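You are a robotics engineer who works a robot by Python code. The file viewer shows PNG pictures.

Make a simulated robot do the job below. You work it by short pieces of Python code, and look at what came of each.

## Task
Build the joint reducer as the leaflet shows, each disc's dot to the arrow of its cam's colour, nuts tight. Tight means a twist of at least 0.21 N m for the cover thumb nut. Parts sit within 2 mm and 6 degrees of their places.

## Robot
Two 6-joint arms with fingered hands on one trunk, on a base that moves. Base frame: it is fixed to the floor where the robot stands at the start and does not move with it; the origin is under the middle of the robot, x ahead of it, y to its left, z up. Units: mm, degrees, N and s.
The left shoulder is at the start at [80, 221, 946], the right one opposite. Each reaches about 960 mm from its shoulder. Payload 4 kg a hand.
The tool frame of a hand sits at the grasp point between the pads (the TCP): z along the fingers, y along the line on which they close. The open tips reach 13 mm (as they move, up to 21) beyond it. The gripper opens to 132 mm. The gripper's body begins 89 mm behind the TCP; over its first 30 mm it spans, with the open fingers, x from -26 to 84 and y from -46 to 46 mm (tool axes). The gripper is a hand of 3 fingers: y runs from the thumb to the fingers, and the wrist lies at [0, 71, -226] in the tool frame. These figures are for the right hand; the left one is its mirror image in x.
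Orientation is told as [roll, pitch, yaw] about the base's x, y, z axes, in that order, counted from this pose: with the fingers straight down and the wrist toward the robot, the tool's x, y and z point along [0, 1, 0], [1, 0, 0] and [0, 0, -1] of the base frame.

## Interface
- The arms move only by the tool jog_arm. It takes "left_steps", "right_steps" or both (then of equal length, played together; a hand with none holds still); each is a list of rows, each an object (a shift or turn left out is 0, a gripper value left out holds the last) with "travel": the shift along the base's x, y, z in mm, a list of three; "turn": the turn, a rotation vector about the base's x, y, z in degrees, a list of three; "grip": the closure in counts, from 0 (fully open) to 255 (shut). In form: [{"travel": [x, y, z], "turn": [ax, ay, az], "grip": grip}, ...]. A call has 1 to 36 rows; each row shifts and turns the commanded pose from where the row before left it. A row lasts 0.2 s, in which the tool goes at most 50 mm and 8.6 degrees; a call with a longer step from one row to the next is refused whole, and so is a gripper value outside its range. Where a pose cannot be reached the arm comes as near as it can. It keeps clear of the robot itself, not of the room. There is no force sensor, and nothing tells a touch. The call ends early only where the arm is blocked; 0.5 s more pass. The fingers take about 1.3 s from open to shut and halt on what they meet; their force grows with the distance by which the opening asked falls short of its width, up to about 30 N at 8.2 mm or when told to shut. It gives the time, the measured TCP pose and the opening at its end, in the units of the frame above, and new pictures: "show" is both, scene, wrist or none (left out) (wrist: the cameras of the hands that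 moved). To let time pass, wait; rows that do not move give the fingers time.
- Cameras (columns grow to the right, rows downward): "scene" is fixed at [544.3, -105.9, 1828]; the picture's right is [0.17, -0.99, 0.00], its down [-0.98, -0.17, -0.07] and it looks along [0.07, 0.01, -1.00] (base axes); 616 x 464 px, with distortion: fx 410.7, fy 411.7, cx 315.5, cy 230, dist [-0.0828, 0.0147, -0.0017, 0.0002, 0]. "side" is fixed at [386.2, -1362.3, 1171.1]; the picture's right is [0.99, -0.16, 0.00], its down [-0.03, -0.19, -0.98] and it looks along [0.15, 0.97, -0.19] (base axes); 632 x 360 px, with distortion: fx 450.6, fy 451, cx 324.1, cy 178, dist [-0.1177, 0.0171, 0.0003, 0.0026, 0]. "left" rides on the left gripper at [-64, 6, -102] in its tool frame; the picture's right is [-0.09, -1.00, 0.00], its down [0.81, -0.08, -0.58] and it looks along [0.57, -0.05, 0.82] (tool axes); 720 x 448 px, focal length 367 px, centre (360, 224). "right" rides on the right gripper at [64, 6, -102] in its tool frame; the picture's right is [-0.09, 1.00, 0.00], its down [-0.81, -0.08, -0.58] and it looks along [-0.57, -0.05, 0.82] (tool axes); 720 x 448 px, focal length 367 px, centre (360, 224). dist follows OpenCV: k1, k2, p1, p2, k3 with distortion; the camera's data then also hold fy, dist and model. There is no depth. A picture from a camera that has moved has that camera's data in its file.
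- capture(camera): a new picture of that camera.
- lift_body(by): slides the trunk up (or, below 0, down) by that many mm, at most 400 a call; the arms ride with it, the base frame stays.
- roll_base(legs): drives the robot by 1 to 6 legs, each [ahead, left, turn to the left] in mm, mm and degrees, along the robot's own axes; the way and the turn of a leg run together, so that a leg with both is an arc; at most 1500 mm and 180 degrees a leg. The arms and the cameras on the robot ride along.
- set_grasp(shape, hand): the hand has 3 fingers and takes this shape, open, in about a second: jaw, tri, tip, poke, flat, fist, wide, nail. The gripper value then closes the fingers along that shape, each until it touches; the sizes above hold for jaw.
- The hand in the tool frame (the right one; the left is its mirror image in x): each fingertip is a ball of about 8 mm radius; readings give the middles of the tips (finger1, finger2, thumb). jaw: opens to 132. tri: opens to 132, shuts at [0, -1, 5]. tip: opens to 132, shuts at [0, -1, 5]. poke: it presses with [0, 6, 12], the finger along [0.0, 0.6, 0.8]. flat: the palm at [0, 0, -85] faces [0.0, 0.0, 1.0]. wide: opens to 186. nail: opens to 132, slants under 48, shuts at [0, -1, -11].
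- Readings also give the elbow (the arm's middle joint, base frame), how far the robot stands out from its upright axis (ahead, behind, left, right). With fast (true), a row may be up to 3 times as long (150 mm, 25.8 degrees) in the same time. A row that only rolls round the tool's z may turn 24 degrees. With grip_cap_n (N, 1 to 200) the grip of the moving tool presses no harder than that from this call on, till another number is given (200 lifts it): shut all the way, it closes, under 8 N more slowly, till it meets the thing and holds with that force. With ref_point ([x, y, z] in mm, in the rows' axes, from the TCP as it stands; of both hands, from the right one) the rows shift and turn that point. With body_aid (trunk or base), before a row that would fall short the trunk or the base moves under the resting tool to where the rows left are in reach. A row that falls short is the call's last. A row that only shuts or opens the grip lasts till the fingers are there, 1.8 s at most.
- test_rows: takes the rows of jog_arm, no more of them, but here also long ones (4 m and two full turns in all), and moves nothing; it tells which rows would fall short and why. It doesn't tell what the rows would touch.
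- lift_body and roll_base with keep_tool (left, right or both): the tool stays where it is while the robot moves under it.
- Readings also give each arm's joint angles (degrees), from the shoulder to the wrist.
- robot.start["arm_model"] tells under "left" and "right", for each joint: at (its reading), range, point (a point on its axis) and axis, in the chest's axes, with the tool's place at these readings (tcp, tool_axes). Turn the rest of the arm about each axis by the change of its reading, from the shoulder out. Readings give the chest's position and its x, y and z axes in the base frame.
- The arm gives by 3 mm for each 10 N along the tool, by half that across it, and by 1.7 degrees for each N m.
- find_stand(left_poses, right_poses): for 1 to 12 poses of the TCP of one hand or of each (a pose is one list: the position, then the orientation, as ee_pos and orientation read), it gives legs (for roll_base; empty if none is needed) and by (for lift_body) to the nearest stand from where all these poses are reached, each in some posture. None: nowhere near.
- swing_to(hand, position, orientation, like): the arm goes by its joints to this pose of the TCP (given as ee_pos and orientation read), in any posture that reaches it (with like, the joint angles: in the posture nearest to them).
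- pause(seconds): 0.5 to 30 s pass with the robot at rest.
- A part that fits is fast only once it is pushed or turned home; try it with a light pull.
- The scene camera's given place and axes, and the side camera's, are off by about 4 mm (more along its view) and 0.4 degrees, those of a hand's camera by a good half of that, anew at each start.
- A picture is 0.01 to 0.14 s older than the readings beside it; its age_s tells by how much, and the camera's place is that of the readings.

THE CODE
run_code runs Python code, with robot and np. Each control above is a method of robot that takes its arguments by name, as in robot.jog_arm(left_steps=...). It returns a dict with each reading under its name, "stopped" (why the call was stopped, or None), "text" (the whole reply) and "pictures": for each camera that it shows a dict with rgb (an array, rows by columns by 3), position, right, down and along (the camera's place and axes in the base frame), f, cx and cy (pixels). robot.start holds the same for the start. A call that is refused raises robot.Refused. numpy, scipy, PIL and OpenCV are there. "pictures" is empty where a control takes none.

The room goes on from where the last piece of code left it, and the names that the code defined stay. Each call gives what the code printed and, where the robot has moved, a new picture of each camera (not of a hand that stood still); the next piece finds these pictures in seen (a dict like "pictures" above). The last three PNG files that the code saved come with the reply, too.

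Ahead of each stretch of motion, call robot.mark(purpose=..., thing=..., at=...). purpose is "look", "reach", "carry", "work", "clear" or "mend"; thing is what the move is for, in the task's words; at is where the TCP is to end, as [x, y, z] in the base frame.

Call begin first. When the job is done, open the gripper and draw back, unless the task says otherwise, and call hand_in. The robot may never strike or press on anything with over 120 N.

Request:
begin()

```text
The code runs in /workdir/runs/start0.
time_s: 0.0
left_ee_pos: [727.5, 220.5, 415.2]
left_orientation: [0.0, -28.7, 0.0]
left_opening: 131.9
left_shape: jaw
left_fingertips: [[-12.3, 74.8, 5.0], [11.7, 73.8, 4.3], [1.1, -74.6, 4.0]]
left_joint angles: [0.0, 37.0, 0.0, 56.0, 0.0, -104.3, 0.0]
left_elbow: [336.4, 221.2, 668.4]
right_ee_pos: [268.6, -208.8, 987.5]
right_orientation: [-0.1, 0.1, 0.1]
right_opening: 132.0
right_shape: jaw
right_fingertips: [[11.5, 74.2, 4.9], [-11.8, 74.3, 5.0], [0.1, -74.8, 4.3]]
right_joint angles: [-2.8, 75.6, 0.0, 130.5, -2.0, 114.0, 1.3]
right_elbow: [449.7, -202.0, 887.2]
trunk travel left (down, up): [-199.0, 641.0]
robot x, y, heading: [0.8, 0.3, 0.0]
stands out: [806.0, 290.0, 293.0, 296.0]
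chest position: [2.0, 0.4, 946.7]
chest axes: [[1.0, 0.0, -0.0033], [0.0, 1.0, -0.0001], [0.0033, 0.0001, 1.0]]
at 0 s; pictures: scene, right, left, side
```

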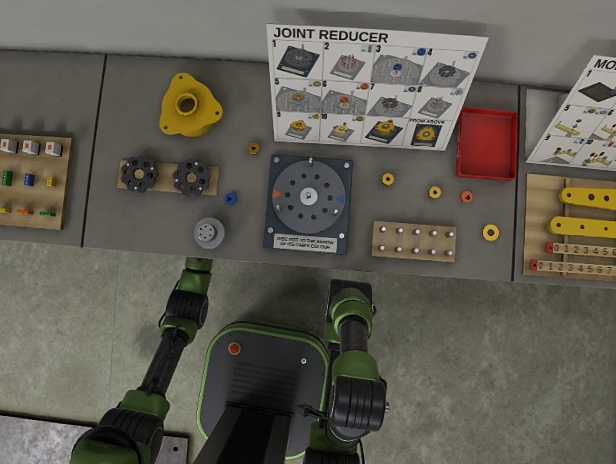

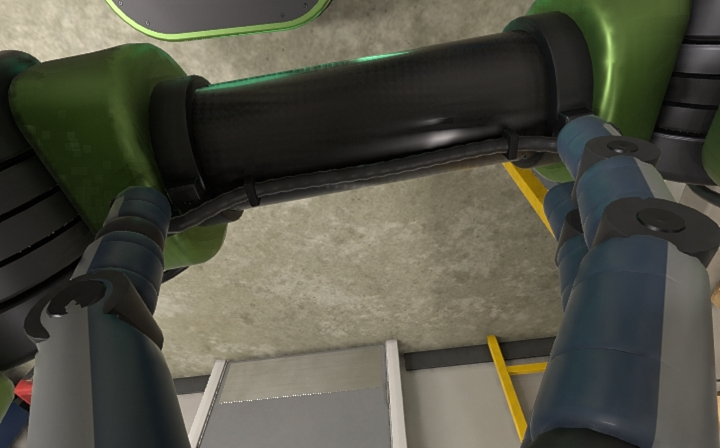

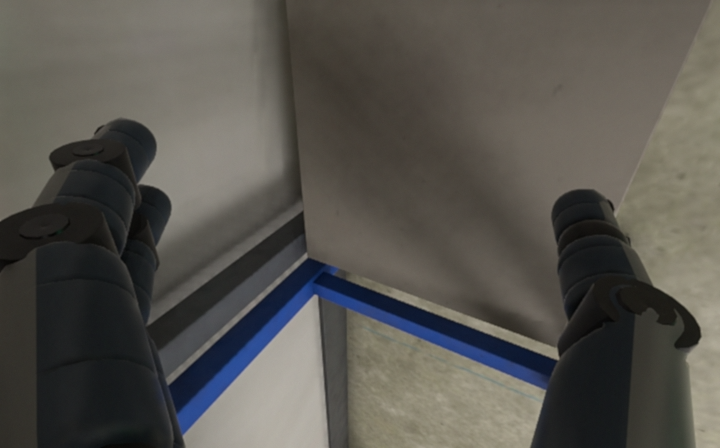

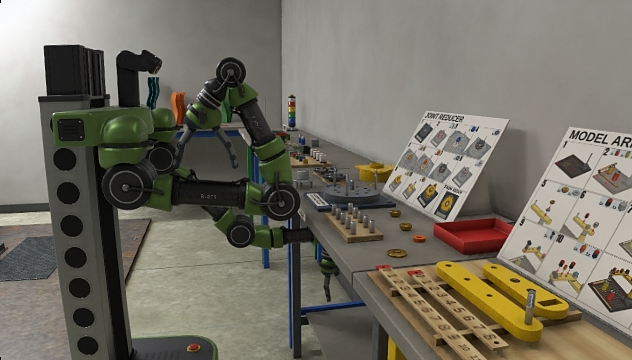

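```python
import numpy as np, cv2, json, os
from PIL import Image
print(os.getcwd())
S=robot.start
for k,v in S.items():
    if k not in('pictures','text'): print(k,v)
for c,p in S['pictures'].items():
    print(c,{k:(v if k!='rgb' else v.shape) for k,v in p.items()})
def crop(img,x0,y0,x1,y1,s,name):
    im=Image.fromarray(img[y0:y1,x0:x1]).resize(((x1-x0)*s,(y1-y0)*s),Image.LANCZOS); im.save(name)
sc=S['pictures']['scene']['rgb']
crop(sc,255,15,500,160,6,'a.png')
crop(sc,100,60,370,265,5,'b.png')
crop(S['pictures']['side']['rgb'],270,90,540,290,5,'c.png')
```

```text
/workdir/runs/start0
stopped None
time_s 0.0
left_ee_pos [727.5, 220.5, 415.2]
left_orientation [0.0, -28.7, 0.0]
left_opening 131.9
left_shape jaw
left_fingertips [[-12.3, 74.8, 5.0], [11.7, 73.8, 4.3], [1.1, -74.6, 4.0]]
left_joint angles [0.0, 37.0, 0.0, 56.0, 0.0, -104.3, 0.0]
left_elbow [336.4, 221.2, 668.4]
right_ee_pos [268.6, -208.8, 987.5]
right_orientation [-0.1, 0.1, 0.1]
right_opening 132.0
right_shape jaw
right_fingertips [[11.5, 74.2, 4.9], [-11.8, 74.3, 5.0], [0.1, -74.8, 4.3]]
right_joint angles [-2.8, 75.6, 0.0, 130.5, -2.0, 114.0, 1.3]
right_elbow [449.7, -202.0, 887.2]
trunk travel left (down, up) [-199.0, 641.0]
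robot x, y, heading [0.8, 0.3, 0.0]
stands out [806.0, 290.0, 293.0, 296.0]
chest position [2.0, 0.4, 946.7]
chest axes [[1.0, 0.0, -0.0033], [0.0, 1.0, -0.0001], [0.0033, 0.0001, 1.0]]
arm_model {'left': {'at': [0.0, 37.02, 0.0, 56.01, 0.0, -104.25, -0.01], 'range': [[-107.0, 107.0], [-66.0, 124.0], [0.0, 0.0], [2.0, 147.0], [-164.0, 164.0], [-115.0, 115.0], [-172.0, 172.0]], 'point': [[76.5, 220.8, 104.0], [76.8, 220.8, 0.4], [144.9, 220.8, -89.2], [333.8, 220.8, -275.3], [445.2, 220.8, -307.0], [677.4, 220.8, -294.0], [664.0, 220.8, -362.7]], 'axis': [[-0.0033, -0.0001, 1.0], [0.0, -1.0, -0.0001], [0.0, 0.0, 0.0], [0.0, -1.0, -0.0001], [-0.9984, 0.0, -0.0562], [0.0, -1.0, -0.0001], [0.1913, -0.0001, 0.9815]], 'slides': [False, False, False, False, False, False, False], 'tcp': [724.9, 220.8, -525.6], 'tool_axes': [[0.0001, 1.0, 0.0001], [0.8749, -0.0002, 0.4843], [0.4843, 0.0, -0.8749]]}, 'right': {'at': [-2.79, 75.63, 0.0, 130.5, -1.96, 114.03, 1.34], 'range': [[-107.0, 107.0], [-66.0, 124.0], [0.0, 0.0], [2.0, 147.0], [-164.0, 164.0], [-115.0, 115.0], [-172.0, 172.0]], 'point': [[76.5, -220.9, 104.0], [76.8, -220.9, 0.4], [185.8, -215.6, -27.2], [449.3, -202.8, -54.7], [434.8, -203.5, 60.2], [331.8, -208.5, 268.7], [287.1, -208.5, 214.8]], 'axis': [[0.0033, 0.0001, -1.0], [0.0486, -0.9988, 0.0001], [0.0, 0.0, 0.0], [0.0486, -0.9988, 0.0001], [-0.4429, -0.0215, 0.8963], [0.018, -0.9997, -0.0151], [-0.6384, 0.0001, -0.7697]], 'slides': [False, False, False, False, False, False, False], 'tcp': [262.4, -208.4, 42.7], 'tool_axes': [[0.0, 1.0, 0.0001], [1.0, 0.0, 0.0057], [0.0057, 0.0001, -1.0]]}}
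scene {'position': array([ 544.3, -105.9, 1828. ]), 'right': array([ 0.1696, -0.9855,  0.    ]), 'down': array([-0.983 , -0.1691, -0.0714]), 'along': array([ 0.0704,  0.0121, -0.9974]), 'f': 410.7, 'cx': 315.5, 'cy': 230.0, 'fy': 411.7, 'dist': array([-0.0828,  0.0147, -0.0017,  0.0002,  0.    ]), 'model': 'radial', 'age_s': 0.127, 'rgb': (464, 616, 3)}
right {'position': array([ 274.3, -145.2, 1087.2]), 'right': array([ 9.957e-01, -9.290e-02, -7.000e-04]), 'down': array([-0.0756, -0.8153,  0.5741]), 'along': array([-0.0539, -0.5715, -0.8188]), 'f': 366.6, 'cx': 360.0, 'cy': 224.0, 'age_s': 0.123, 'rgb': (448, 720, 3)}
left {'position': array([682.8, 157. , 507.9]), 'right': array([-0.8742, -0.0931, -0.4764]), 'down': array([-0.3417,  0.8152,  0.4677]), 'along': array([ 0.3449,  0.5717, -0.7445]), 'f': 366.6, 'cx': 360.0, 'cy': 224.0, 'age_s': 0.107, 'rgb': (448, 720, 3)}
side {'position': array([  386.2, -1362.3,  1171.1]), 'right': array([ 0.9876, -0.1569,  0.    ]), 'down': array([-0.0297, -0.1869, -0.9819]), 'along': array([ 0.1541,  0.9698, -0.1893]), 'f': 450.6, 'cx': 324.1, 'cy': 178.0, 'fy': 451.0, 'dist': array([-0.1177,  0.0171,  0.0003,  0.0026,  0.    ]), 'model': 'radial', 'age_s': 0.121, 'rgb': (360, 632, 3)}
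at 0 s; pictures: a.png, b.png, c.png
```

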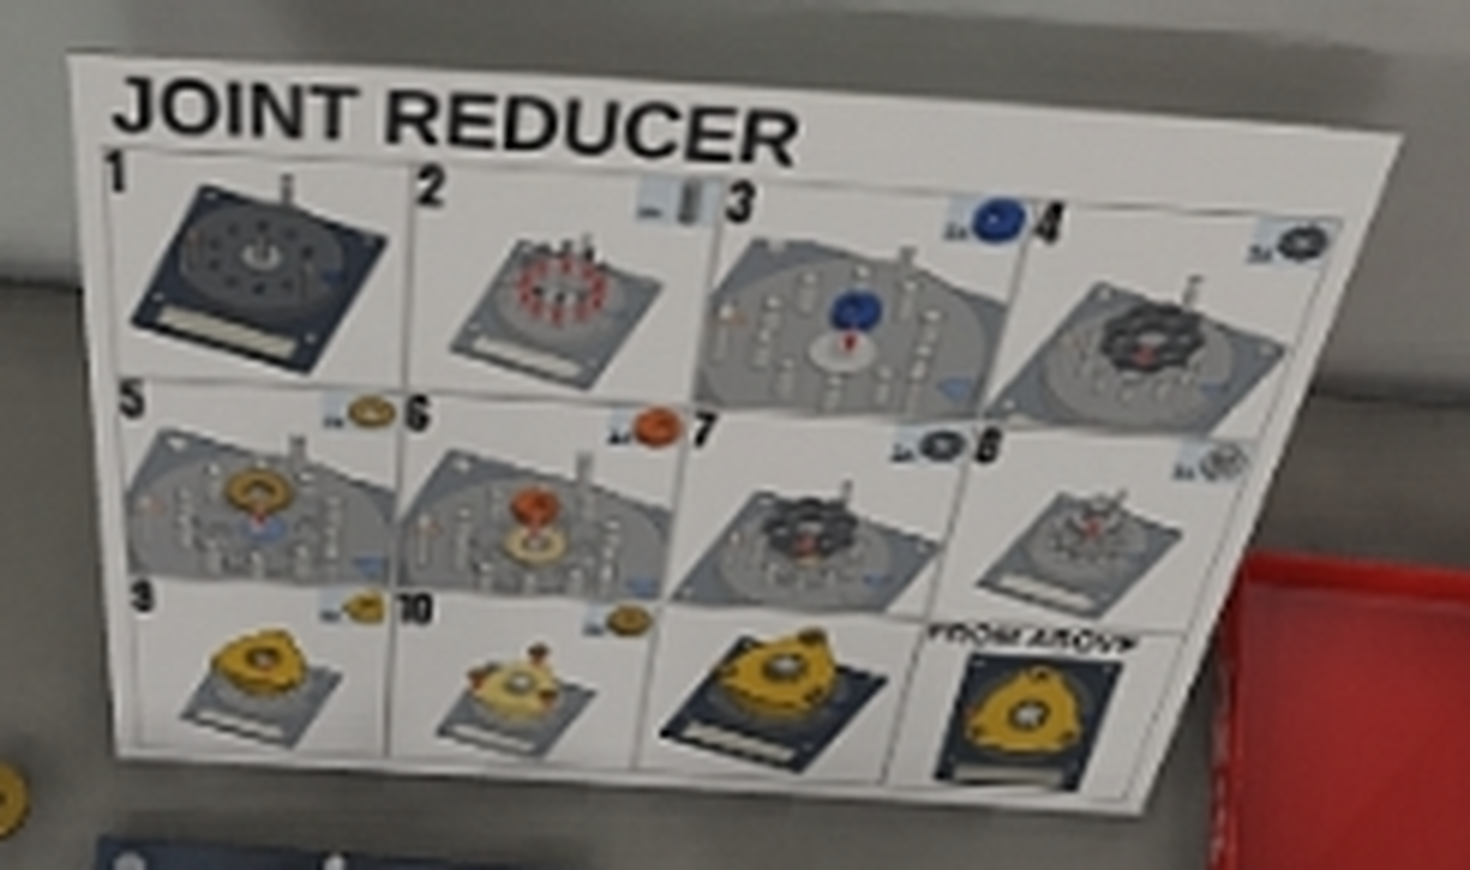

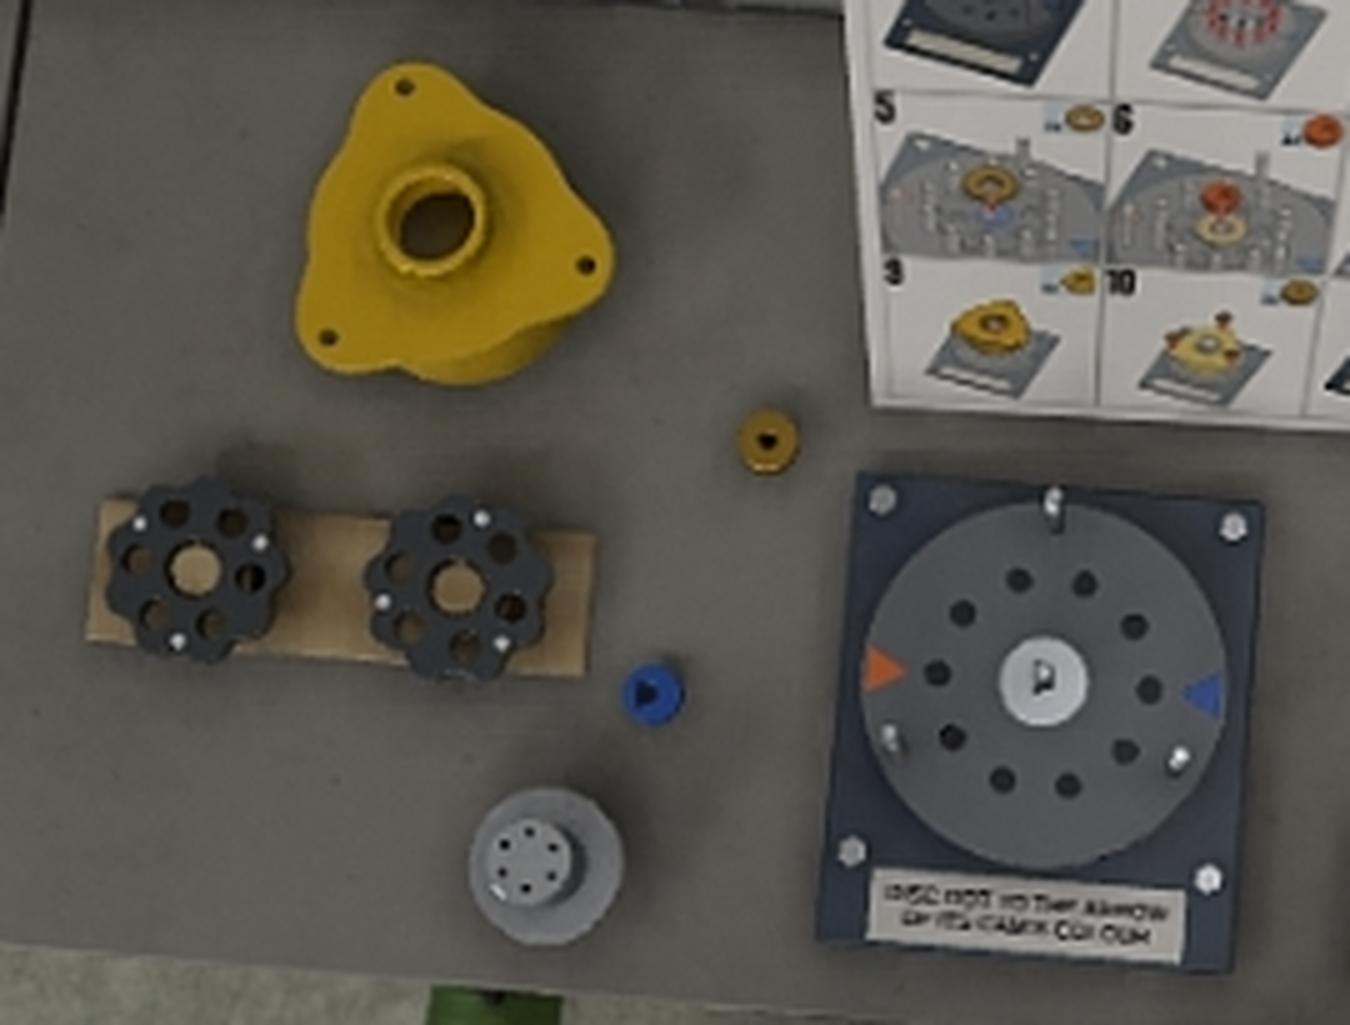

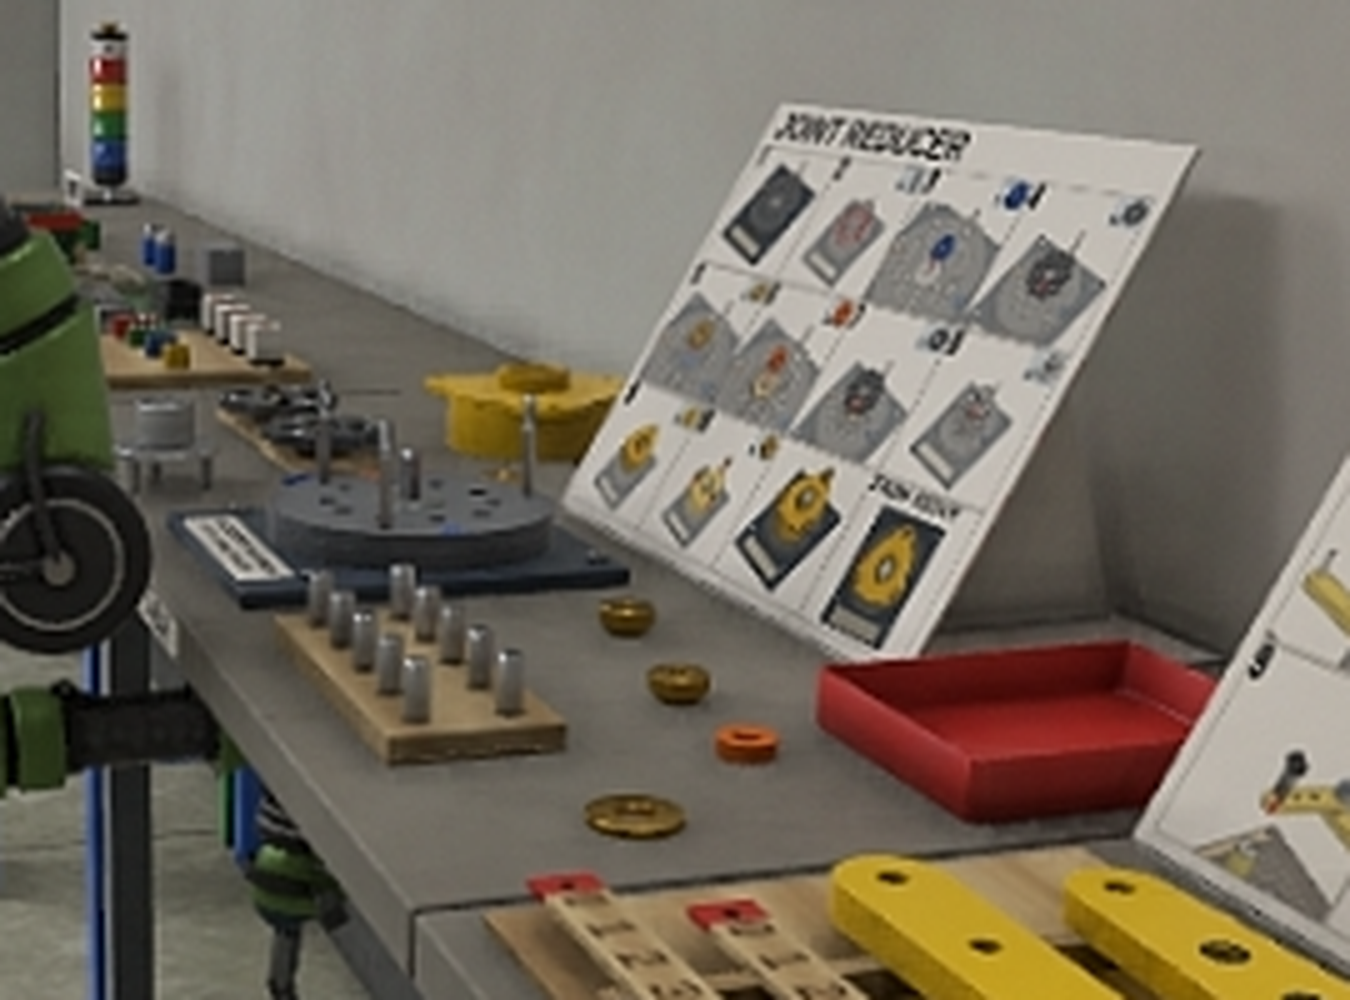

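```python
def avg(cam,n=8):
    ps=[robot.capture(camera=cam)['pictures'][cam] for _ in range(n)]
    p=dict(ps[-1]); p['rgb']=np.clip(np.mean([q['rgb'].astype(float) for q in ps],0)+.5,0,255).astype(np.uint8); p['all']=ps
    return p
SC=avg('scene',10); SD=avg('side',10)
print(np.std([q['rgb'].astype(float) for q in SC['all']],0).mean())
def Rc(p): return np.array([p['right'],p['down'],p['along']],float)
def Kc(p): return np.array([[p['f'],0,p['cx']],[0,p.get('fy',p['f']),p['cy']],[0,0,1.]])
def proj(p,X):
    X=np.atleast_2d(np.array(X,float)); c=(X-np.array(p['position']))@Rc(p).T
    d=np.array(p.get('dist',np.zeros(5)),float)
    uv,_=cv2.projectPoints(c,np.zeros(3),np.zeros(3),Kc(p),d); return uv.reshape(-1,2)
def ray(p,uv):
    uv=np.array(uv,float).reshape(-1,1,2)
    d=np.array(p.get('dist',np.zeros(5)),float)
    n=cv2.undistortPointsIter(uv,Kc(p),d,None,None,(3,50,1e-9)).reshape(-1,2)
    r=np.c_[n,np.ones(len(n))]@np.linalg.inv(Rc(p)).T; return r/np.linalg.norm(r,axis=1)[:,None]
def onz(p,uv,z):
    r=ray(p,uv); o=np.array(p['position'],float); return o+r*((z-o[2])/r[:,2])[:,None]
def tri(obs):
    A=np.zeros((3,3));b=np.zeros(3);L=[]
    for p,uv in obs:
        r=ray(p,uv)[0];o=np.array(p['position'],float);M=np.eye(3)-np.outer(r,r);A+=M;b+=M@o;L.append((M,o))
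    X=np.linalg.solve(A,b);return X,[np.linalg.norm(M@(X-o)) for M,o in L]
def crop(img,x0,y0,x1,y1,s,name,grid=0,gain=1.0):
    im=cv2.resize(img[y0:y1,x0:x1],None,fx=s,fy=s,interpolation=cv2.INTER_CUBIC)
    if gain!=1: im=np.clip(255*(im/255.)**(1/gain),0,255).astype(np.uint8)
    im=np.ascontiguousarray(im)
    if grid:
        for x in range(-(-x0//grid)*grid,x1,grid):
            X=int((x-x0+.5)*s); cv2.line(im,(X,0),(X,8),(0,255,0),1); cv2.putText(im,str(x),(X-10,20),0,.4,(0,255,0),1)
        for y in range(-(-y0//grid)*grid,y1,grid):
            Y=int((y-y0+.5)*s); cv2.line(im,(0,Y),(8,Y),(0,255,0),1); cv2.putText(im,str(y),(10,Y+4),0,.4,(0,255,0),1)
    Image.fromarray(im).save(name)
crop(SC['rgb'],255,140,375,260,10,'a.png',10)
crop(SC['rgb'],360,155,520,275,8,'b.png',10)
crop(SD['rgb'],285,150,435,270,9,'c.png',10)
```

```text
0.7060249697359777
at 0 s; pictures: a.png, b.png, c.png
```

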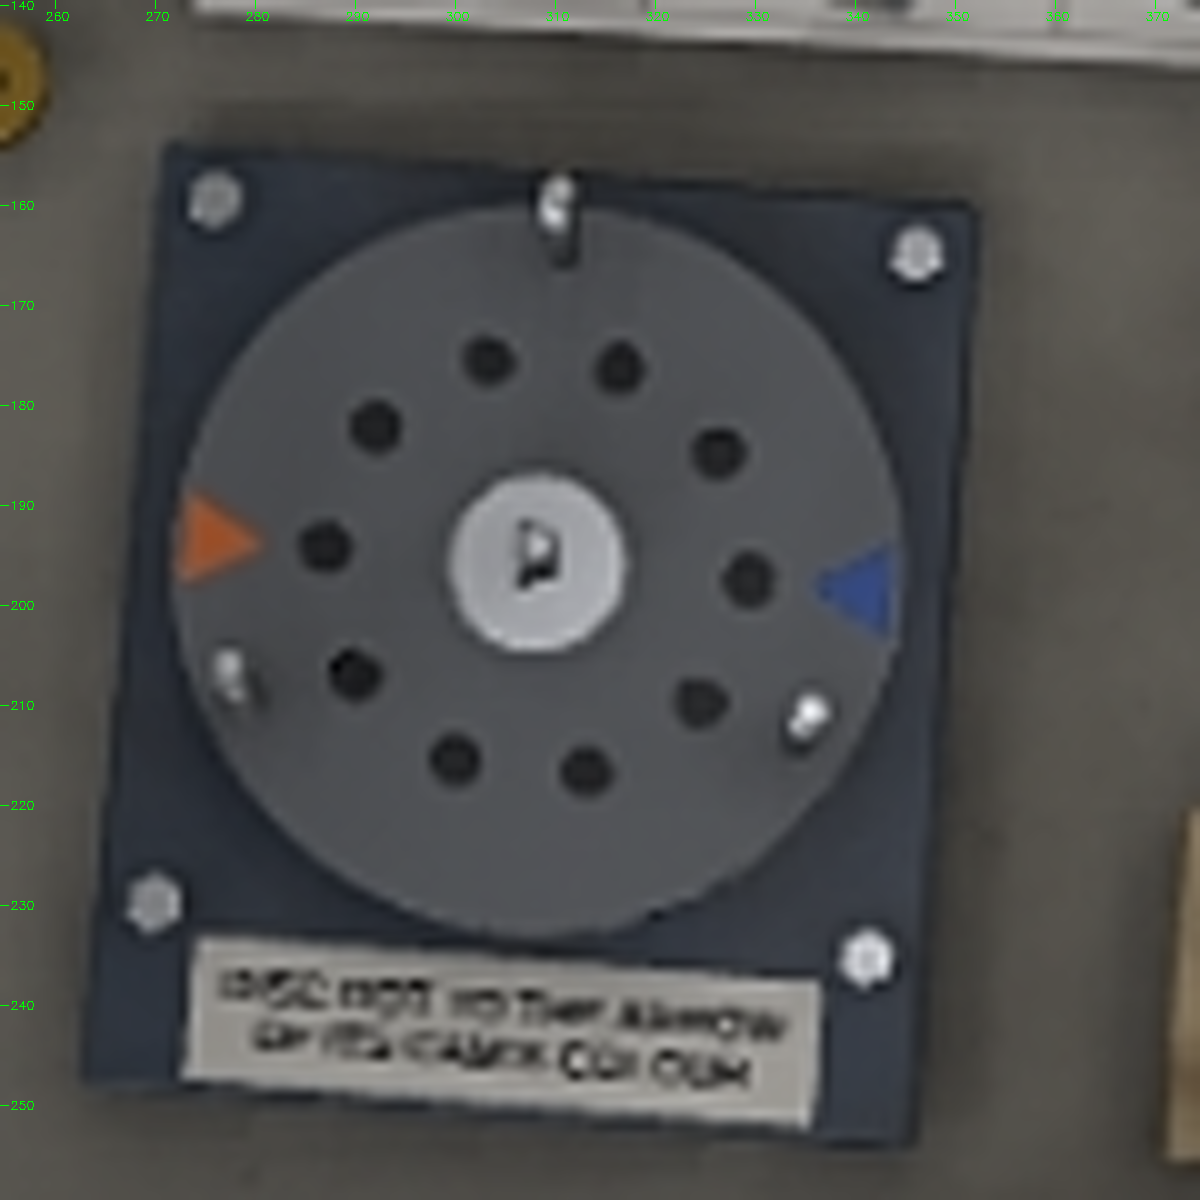

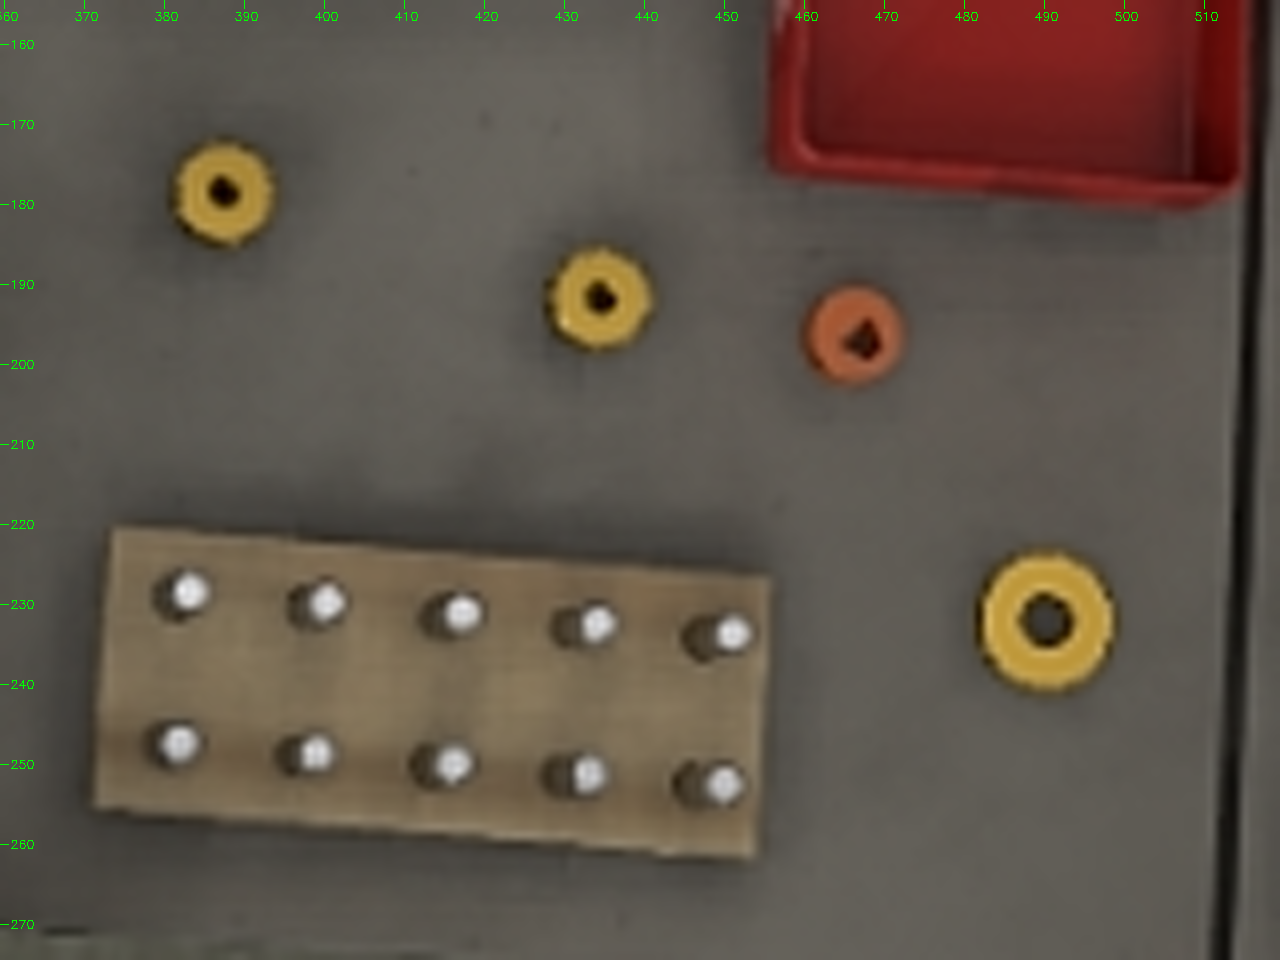

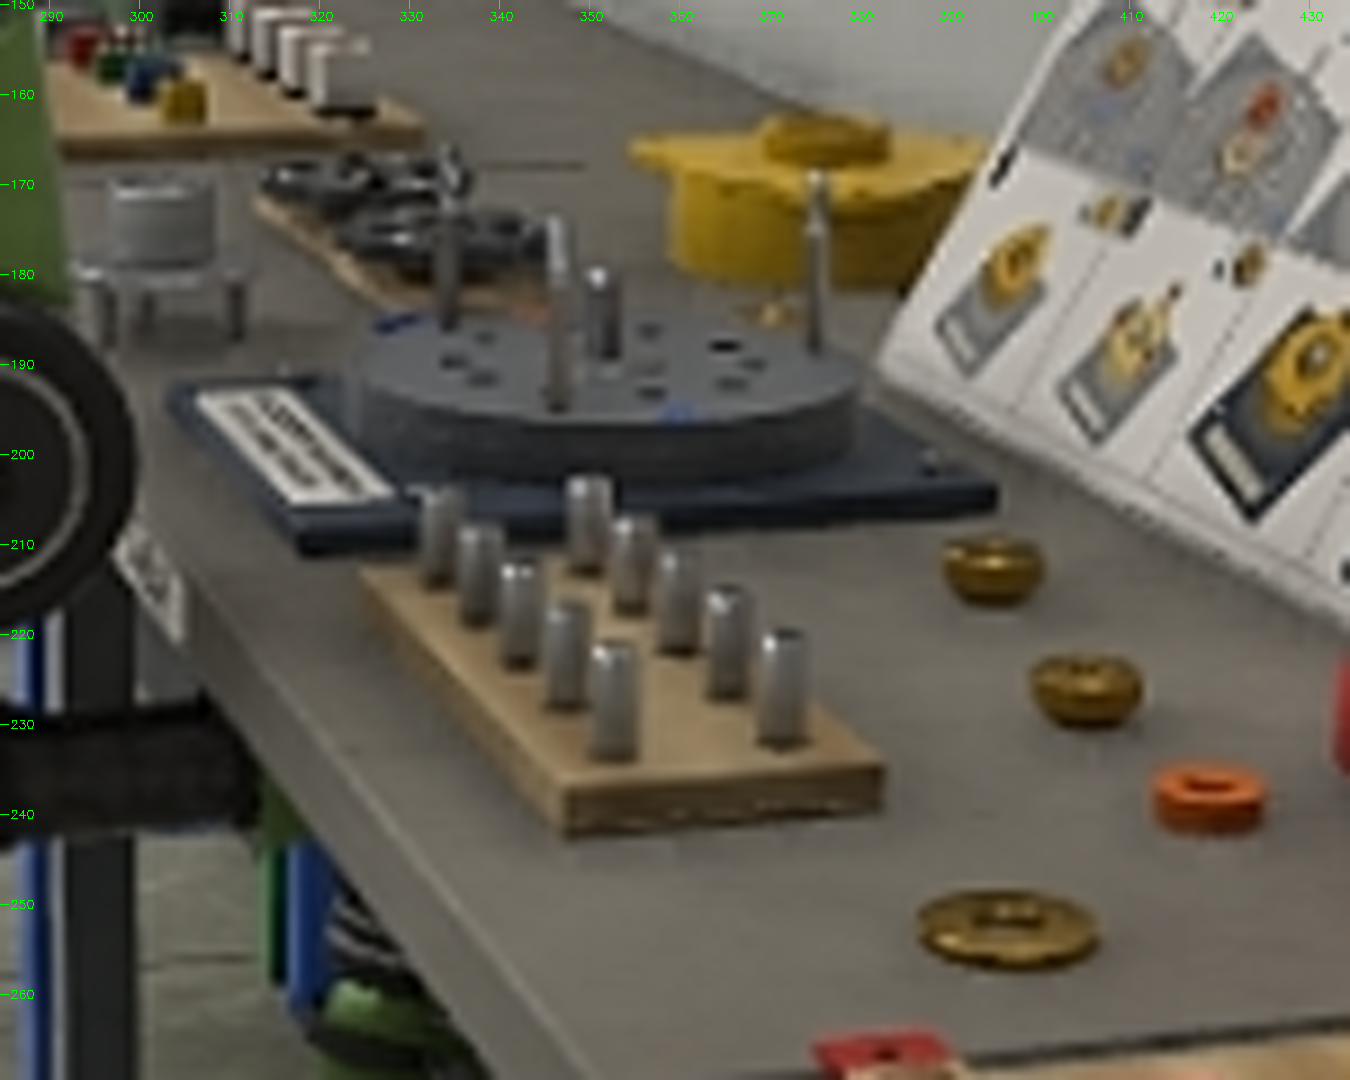

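```python
def P(x0,y0,s,X,Y): return (x0+X/s-.5,y0+Y/s-.5)
a=lambda X,Y:P(255,140,10,X,Y); b=lambda X,Y:P(360,155,8,X,Y); c=lambda X,Y:P(285,150,9,X,Y)
pairs={'pin_near_last':(b(724,783),c(614,646)),'pin_far_last':(b(732,633),c(783,636)),'pin_far_first':(b(190,591),c(588,480)),'pin_near_first':(b(180,744),c(440,490)),
'rack corner top':(b(755,858),c(566,790)),'rack corner top2':(b(771,577),c(885,765)),
'washer':(b(1046,620),c(1008,920)),'orange':(b(856,334),c(1210,781)),'nut2':(b(600,298),c(1087,670)),'nut1':(b(224,192),c(993,548)),
'shaft top':(a(538,542),c(600,272)),'stud far':(a(558,190),c(818,174)),'stud right':(a(812,710),c(556,220)),'stud left':(a(228,662),c(449,150)),
'blue arrow':(a(865,590),c(678,413)),'plate corner':(a(915,1145),c(298,537)),'plate corner2':(a(978,207),c(997,485)),'hole':(a(748,580),c(652,393))}
for k,(u,v) in pairs.items():
    X,e=tri([(SC,u),(SD,v)]); print(k,X.round(1),np.round(e,1))
crop(SC['rgb'],110,145,250,260,10,'a.png',10,1.4)
crop(SC['rgb'],150,65,270,165,10,'b.png',10,1.2)
```

```text
pin_near_last [ 607.7 -409.1  884.4] [4.8 4.8]
pin_far_last [ 651.7 -405.1  883.9] [4.2 4.2]
pin_far_first [ 636.2 -246.8  885.9] [4.8 4.8]
pin_near_first [ 592.1 -251.1  885.6] [5. 5.]
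rack corner top [ 590.1 -431.5  854.8] [4. 4.]
rack corner top2 [ 673.8 -423.6  854.6] [4.2 4.2]
washer [ 676.9 -512.6  845.6] [3.7 3.7]
orange [ 752.6 -440.   851.3] [3.2 3.2]
nut2 [ 748.3 -359.3  856.7] [3.6 3.6]
nut1 [ 759.6 -242.1  859.2] [3.8 3.8]
shaft top [680.9 -63.8 910.6] [6. 6.]
stud far [755.6 -56.3 940.5] [4.2 4.2]
stud right [ 650.9 -130.2  940.9] [5.2 5.2]
stud left [639.6  -3.6 942.7] [5.1 5.1]
blue arrow [ 688.8 -139.5  879.3] [4.9 4.9]
plate corner [ 563.1 -174.2  852.5] [6.2 6.2]
plate corner2 [ 789.9 -152.   854.9] [3.8 3.8]
hole [ 686.5 -112.3  879.8] [4.7 4.7]
at 0 s; pictures: a.png, b.png
```

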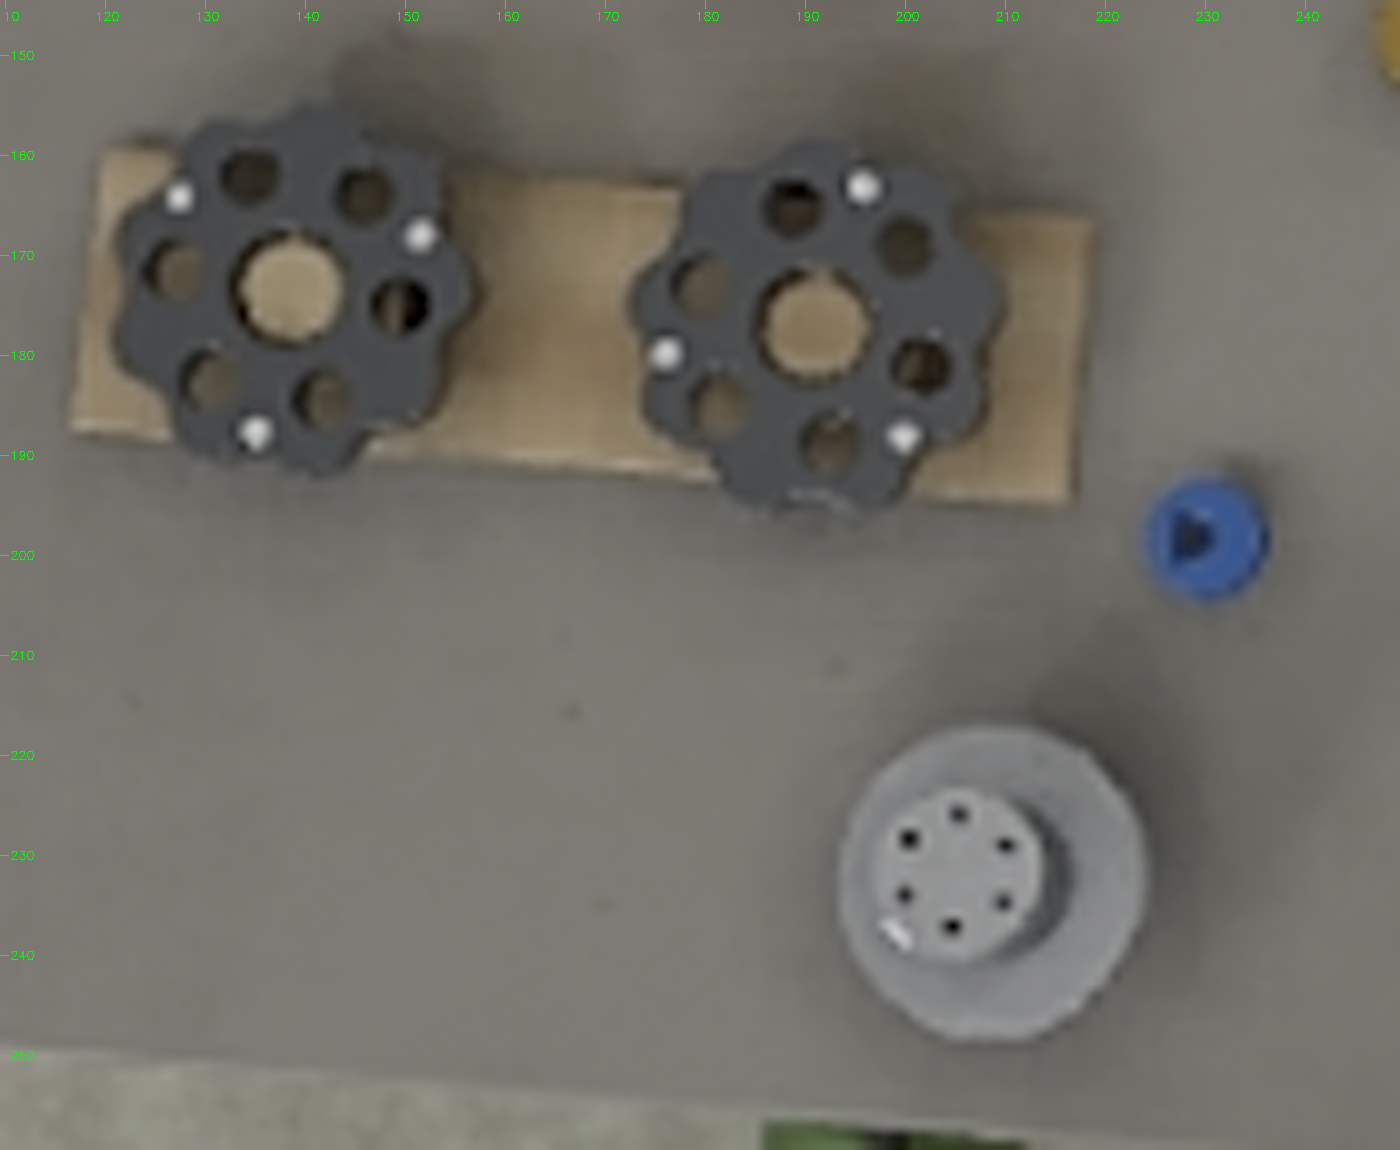

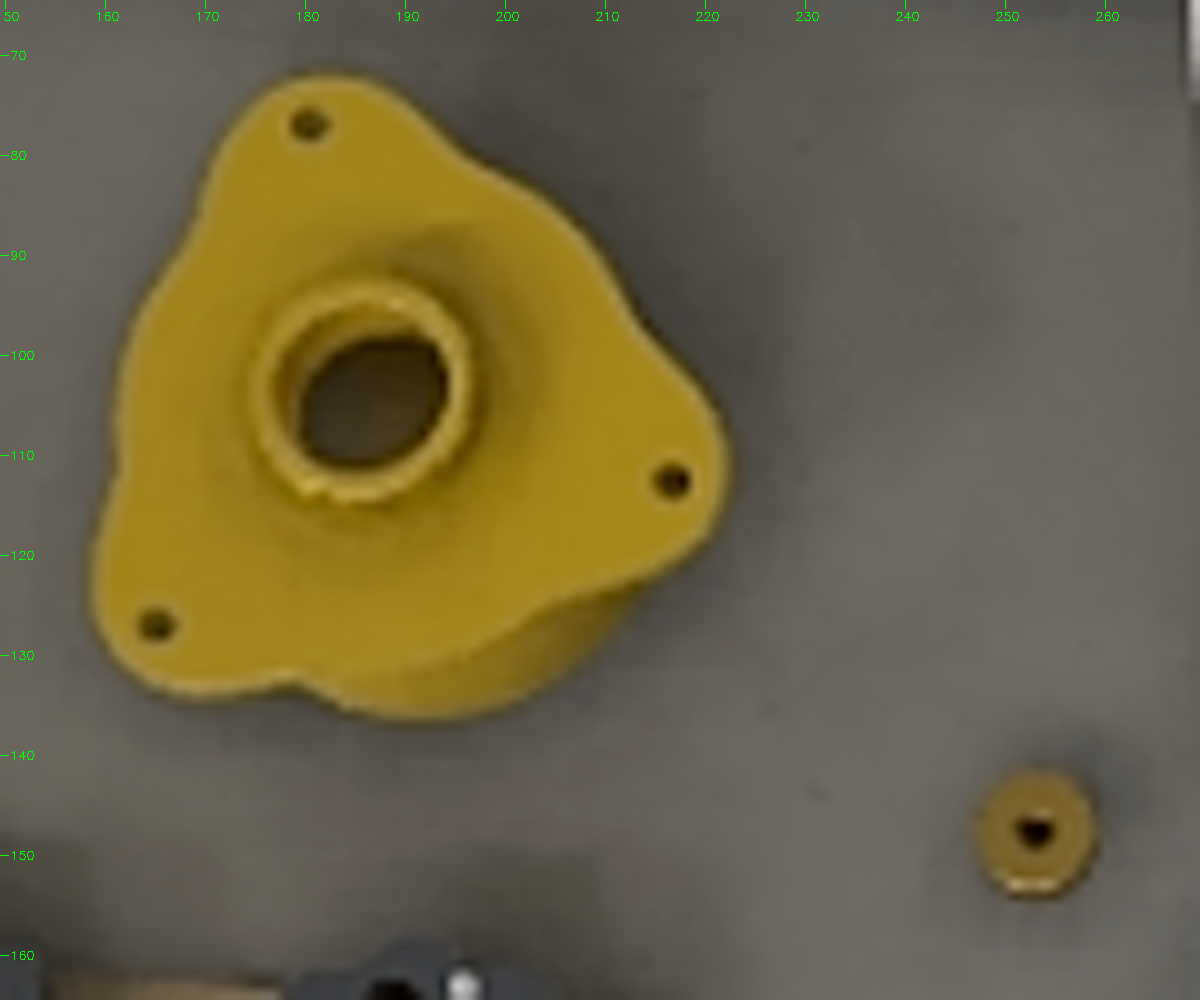

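```python
from scipy.spatial.transform import Rotation as Rot
from scipy.optimize import least_squares
AM=S['arm_model']; IDX=[0,1,3,4,5,6]
R0=np.array([[0,1,0],[1,0,0],[0,0,-1.]]).T
def RofO(o): return Rot.from_euler('xyz',o,degrees=True).as_matrix()@R0
def OofR(R): return Rot.from_matrix(R@R0.T).as_euler('xyz',degrees=True)
def rod(ax,a):
    K=np.array([[0,-ax[2],ax[1]],[ax[2],0,-ax[0]],[-ax[1],ax[0],0]]);return np.eye(3)+np.sin(a)*K+(1-np.cos(a))*K@K
def fk(h,q,pts=False):
    m=AM[h];R=np.eye(3);t=np.zeros(3);PP=[]
    for j,i in enumerate(IDX):
        ax=np.array(m['axis'][i]);ax=ax/np.linalg.norm(ax);p=np.array(m['point'][i])
        PP.append(R@p+t)
        Ri=rod(ax,np.radians(q[j]-m['at'][i])); t=R@(p-Ri@p)+t; R=R@Ri
    T=R@np.array(m['tcp'])+t; A=R@np.array(m['tool_axes']).T
    return (T,A,PP) if pts else (T,A)
def lim(h): return np.array([AM[h]['range'][i] for i in IDX])
def ik(h,p,R,chest,q0):
    L=lim(h); pc=np.array(p,float)-np.array(chest)
    def f(q):
        T,A=fk(h,q); return np.r_[T-pc,200*Rot.from_matrix(A@R.T).as_rotvec()]
    r=least_squares(f,np.clip(q0,L[:,0]+.1,L[:,1]-.1),bounds=(L[:,0],L[:,1]),max_nfev=40)
    return r.x,np.linalg.norm(r.fun)
def q6(r,h): return np.array(r[h+'_joint angles'])[IDX]
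print(fk('right',q6(S,'right')), RofO(S['left_orientation']))
import time
t=time.time()
for zc in (1200,1350,1500,1580):
    print('chest',zc)
    for yaw in range(-180,180,30):
        out=[]
        for q0 in ([0,30,50,0,-90,0],[0,30,50,-40,-70,100],[0,30,50,40,-70,-100],[0,30,50,150,70,0],[0,30,50,-150,70,0]):
            q,e=ik('right',[683,-63,910],RofO([0,0,yaw]),[2,0,zc],np.array(q0,float))
            if e<1 and not any(np.abs(q-o).max()<2 for o in out): out.append(q)
        print(yaw,[o.round().astype(int).tolist() for o in out])
print(time.time()-t)
```

```text
(array([ 262.29829698, -208.19243682,   42.64019101]), array([[-9.32680671e-05,  1.00000548e+00,  4.63875180e-03],
       [ 9.99999665e-01,  9.00362036e-05,  8.20128169e-04],
       [ 8.19691021e-04,  4.63882716e-03, -1.00000515e+00]])) [[ 0.          0.87714616  0.4802235 ]
 [ 1.          0.          0.        ]
 [ 0.          0.4802235  -0.87714616]]
chest 1200
-180 [[-17, 40, 90, -10, -92, -168]]
-150 [[-13, 40, 90, 11, -92, 167]]
-120 [[-10, 43, 85, 30, -99, 142], [-10, 43, 85, -150, 99, -38]]
-90 [[-8, 48, 75, 43, -110, 118], [-8, 48, 75, -137, 110, -62]]
-60 []
-30 []
0 []
30 []
60 []
90 []
120 [[-21, 48, 76, -42, -110, -119], [-21, 48, 76, 138, 110, 61]]
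150 [[-20, 43, 85, -30, -99, -143], [-20, 43, 85, 150, 99, 37]]
chest 1350
-180 [[-17, 30, 81, -11, -73, -164]]
-150 [[-13, 30, 81, 12, -73, 163]]
-120 [[-10, 34, 75, 30, -82, 133], [-10, 34, 75, -150, 82, -47]]
-90 [[-8, 40, 65, 40, -96, 106], [-8, 40, 65, -140, 96, -74]]
-60 [[-9, 47, 50, 40, -110, 78], [-9, 47, 50, -140, 110, -102]]
-30 []
0 []
30 []
60 []
90 [[-21, 47, 51, -40, -109, -79], [-21, 47, 51, 140, 109, 101]]
120 [[-21, 40, 65, -40, -96, -106], [-21, 40, 65, 140, 96, 74]]
150 [[-20, 34, 75, -30, -82, -133], [-20, 34, 75, 150, 82, 47]]
chest 1500
-180 [[-17, 29, 58, -14, -49, -158]]
-150 [[-13, 29, 57, 15, -49, 157]]
-120 [[-10, 34, 50, 35, -61, 119], [-10, 34, 50, -145, 61, -61]]
-90 [[-8, 44, 31, 42, -74, 87], [-8, 44, 31, -138, 74, -93]]
-60 []
-30 []
0 []
30 []
60 []
90 []
120 [[-21, 44, 32, -41, -73, -87], [-21, 44, 32, 139, 73, 93]]
150 [[-20, 34, 50, -34, -60, -119], [-20, 34, 50, 146, 60, 61]]
chest 1580
-180 [[-17, 37, 30, -21, -30, -148], [-17, 37, 30, 159, 30, 32]]
-150 [[-13, 37, 30, 22, -30, 147], [-13, 37, 30, -158, 30, -33]]
-120 []
-90 []
-60 []
-30 []
0 []
30 []
60 []
90 []
120 []
150 []
11.57652759552002
at 0 s; pictures: none, as the robot has not moved
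```

```python
def ikn(h,p,R,chest,q0,it=30):
    q=np.array(q0,float); pc=np.array(p,float)-np.array(chest); m=AM[h]
    for _ in range(it):
        Rr=np.eye(3);t=np.zeros(3);PP=[];AX=[]
        for j,i in enumerate(IDX):
            ax=np.array(m['axis'][i]);ax=ax/np.linalg.norm(ax);pp=np.array(m['point'][i])
            PP.append(Rr@pp+t);AX.append(Rr@ax)
            Ri=rod(ax,np.radians(q[j]-m['at'][i])); t=Rr@(pp-Ri@pp)+t; Rr=Rr@Ri
        T=Rr@np.array(m['tcp'])+t; A=Rr@np.array(m['tool_axes']).T
        D=R@A.T; w=Rot.from_matrix(D).as_rotvec()
        e=np.r_[pc-T,200*w]
        if np.linalg.norm(e)<.05: break
        J=np.array([np.r_[np.cross(AX[j],T-PP[j]),200*AX[j]] for j in range(6)]).T
        dq=np.degrees(np.linalg.solve(J.T@J+25*np.eye(6),J.T@e)); q+=dq*min(1,20/np.abs(dq).max())
    L=lim(h); marg=np.minimum(q-L[:,0],L[:,1]-q).min()
    return q,np.linalg.norm(e),marg
def yawrange(h,p,chest,step=10):
    s=1 if h=='right' else -1
    q0,e,mg=ikn(h,p,RofO([0,0,150*s]),chest,[-10,30,70,-25*s*s,-70,-135*s*s] if h=='right' else [-10,30,70,-25,-70,-135],60)
    if e>1 or mg<0: return None,q0.round()
    res=[]
    for d in (-1,1):
        q=q0;y=150*s
        while True:
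            q2,e,mg=ikn(h,p,RofO([0,0,y+d*step]),chest,q)
            if e>1 or mg<2: break
            q=q2;y+=d*step
        res.append(y)
    return res,q0.round()
print(np.array(AM['left']['axis'])[IDX],np.array(AM['right']['axis'])[IDX])
for bx in (100,150,200):
  for zc in (1347,1420,1480,1540):
    print(bx,zc,[yawrange('right',p,[bx,0,zc])[0] for p in ([683,-63,900],[755,-56,940],[620,-250,880],[677,-512,845],[752,-440,850])])
for uv,z in (((195,256),842),((300,263),842),((450,271),842),((265,323),250),((138,173),868),((191,177),868),((208,233),870),((230,198),852),((253,148),858),((186,103),910)):
    print(uv,onz(SC,uv,z).round())
```

```text
[[-3.300e-03 -1.000e-04  1.000e+00]
 [ 0.000e+00 -1.000e+00 -1.000e-04]
 [ 0.000e+00 -1.000e+00 -1.000e-04]
 [-9.984e-01  0.000e+00 -5.620e-02]
 [ 0.000e+00 -1.000e+00 -1.000e-04]
 [ 1.913e-01 -1.000e-04  9.815e-01]] [[ 3.300e-03  1.000e-04 -1.000e+00]
 [ 4.860e-02 -9.988e-01  1.000e-04]
 [ 4.860e-02 -9.988e-01  1.000e-04]
 [-4.429e-01 -2.150e-02  8.963e-01]
 [ 1.800e-02 -9.997e-01 -1.510e-02]
 [-6.384e-01  1.000e-04 -7.697e-01]]
100 1347 [[110, 180], [100, 180], [90, 160], None, [30, 150]]
100 1420 [[90, 180], [80, 180], [80, 160], None, [60, 150]]
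100 1480 [[70, 190], [70, 180], [60, 160], None, [90, 150]]
100 1540 [[50, 190], [100, 180], [40, 170], None, [140, 150]]
150 1347 [[120, 180], [110, 180], [100, 160], None, [50, 150]]
150 1420 [[100, 190], [100, 180], [80, 160], None, [10, 150]]
150 1480 [[90, 190], [80, 180], [70, 160], None, [50, 150]]
150 1540 [[60, 190], [50, 190], [50, 160], None, [90, 150]]
200 1347 [[120, 190], [120, 180], [100, 160], None, None]
200 1420 [[110, 190], [110, 180], [90, 160], None, None]
200 1480 [[100, 190], [100, 190], [70, 160], None, None]
200 1540 [[80, 190], [70, 190], [50, 160], None, [50, 150]]
(195, 256) [[502. 182. 842.]]
(300, 263) [[530. -71. 842.]]
(450, 271) [[ 571. -431.  842.]]
(265, 323) [[273.  43. 250.]]
(138, 173) [[674. 350. 868.]]
(191, 177) [[686. 220. 868.]]
(208, 233) [[562. 154. 870.]]
(230, 198) [[654. 122. 852.]]
(253, 148) [[782.  88. 858.]]
(186, 103) [[849. 252. 910.]]
at 0 s; pictures: none, as the robot has not moved
```

```python
def yawmap(h,p,chest,step=10):
    s=1 if h=='right' else -1
    out=''
    q=np.array([-10,30,70,-25,-70,-135.])
    q,e,mg=ikn(h,p,RofO([0,0,150*s]),chest,q,60)
    q150=q.copy(); res={}
    for rng in (range(150,231,step),range(150,-200,-step)):
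        q=q150.copy()
        for y in rng:
            q2,e,mg=ikn(h,p,RofO([0,0,y*s]),chest,q,15)
            res[y]='r' if e>1 else ('#' if mg>2 else '.')
            if e<=1:q=q2
    return ''.join(res[y] for y in sorted(res,reverse=True))
print('yaw 230 ... -190;  index 5=180, 14=90, 23=0, 32=-90')
for bx in (120,160,200,240):
  for zc in (1480,1530,1580):
    print(bx,zc,yawmap('right',[683,-63,900],[bx,0,zc]),yawmap('right',[620,-330,880],[bx,0,zc]),yawmap('left',[683,-63,900],[bx,0,zc]))
```

```text
yaw 230 ... -190;  index 5=180, 14=90, 23=0, 32=-90
120 1480 ....############...........############.... ........##########.............###########. ...###############rrrrr###############.....
120 1530 ....###################################.... ........############..........############. ...###########rrrrrrrrrrrrr###########.....
120 1580 ....#############rrrrrrrrr#................ .......###################################. ...########rrrrrrrrrrrrrrrrrrr.........####
160 1480 ....###########.............###########.... ........##########..............##########. ...############..........#############.....
160 1530 ....#############.........#############.... ........############..........############. ...################rr##....................
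160 1580 ....###################################.... ........###############....################ ...###########rrrrrrrrrrrrr................
200 1480 ....##########..............###########.... ........##########..............########### ...###########............###########......
200 1530 ....############...........############.... ........############...........############ ...#############........#############......
200 1580 ....###############.....###############.... ........##############.......############## ...###############rrrr#....................
240 1480 ....##########...............#########..... ........##########...............########## ..###########.............###########......
240 1530 ....###########............############.... ........############...........############ ..#############..........############......
240 1580 ....#############........##############.... ........##############.......############## ..###################################......
at 0 s; pictures: none, as the robot has not moved
```

```python
print(tri([(SC,(234.5,348)),(SD,(194,346))]))
def rows_lin(d,turn=(0,0,0),n=None,vmax=45,wmax=8,grip=None,ease=True):
    d=np.array(d,float);turn=np.array(turn,float)
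    if n is None:
        n=int(max(np.ceil(np.linalg.norm(d)/vmax),np.ceil(np.linalg.norm(turn)/wmax),1))
        if ease and n>=3: w=np.r_[.5,np.ones(n-1),.5]
        else: w=np.ones(n)
    else: w=np.ones(n)
    w=w/w.sum()
    rows=[{'travel':(d*k).tolist(),'turn':(turn*k).tolist()} for k in w]
    if grip is not None:
        for r in rows: r['grip']=grip
    return rows
rows=rows_lin([-365,0,0],[0,-6,0])
r=robot.test_rows(left_steps=rows); print(r['text'])
crop(SD['rgb'],230,190,400,360,6,'a.png',10,1.5)
```

```text
(array([154.73292225, 138.42092799, 270.75971483]), [np.float64(9.150426307003944), np.float64(9.150426307003997)])
left hand would fall short: row 5 (row 5: joint 5 at its end (1 is at the shoulder); short by 11.0 mm and 0.0 degrees; another posture of the arm reaches the last pose; with body_aid the robot looks for a place from which the rows are in reach)
left fingertips at the last pose, as now bent (base frame): [[425.0, 209.0, 454.0], [425.0, 233.0, 454.0], [302.0, 221.0, 370.0]]
at 0 s; pictures: scene, side, a.png
```

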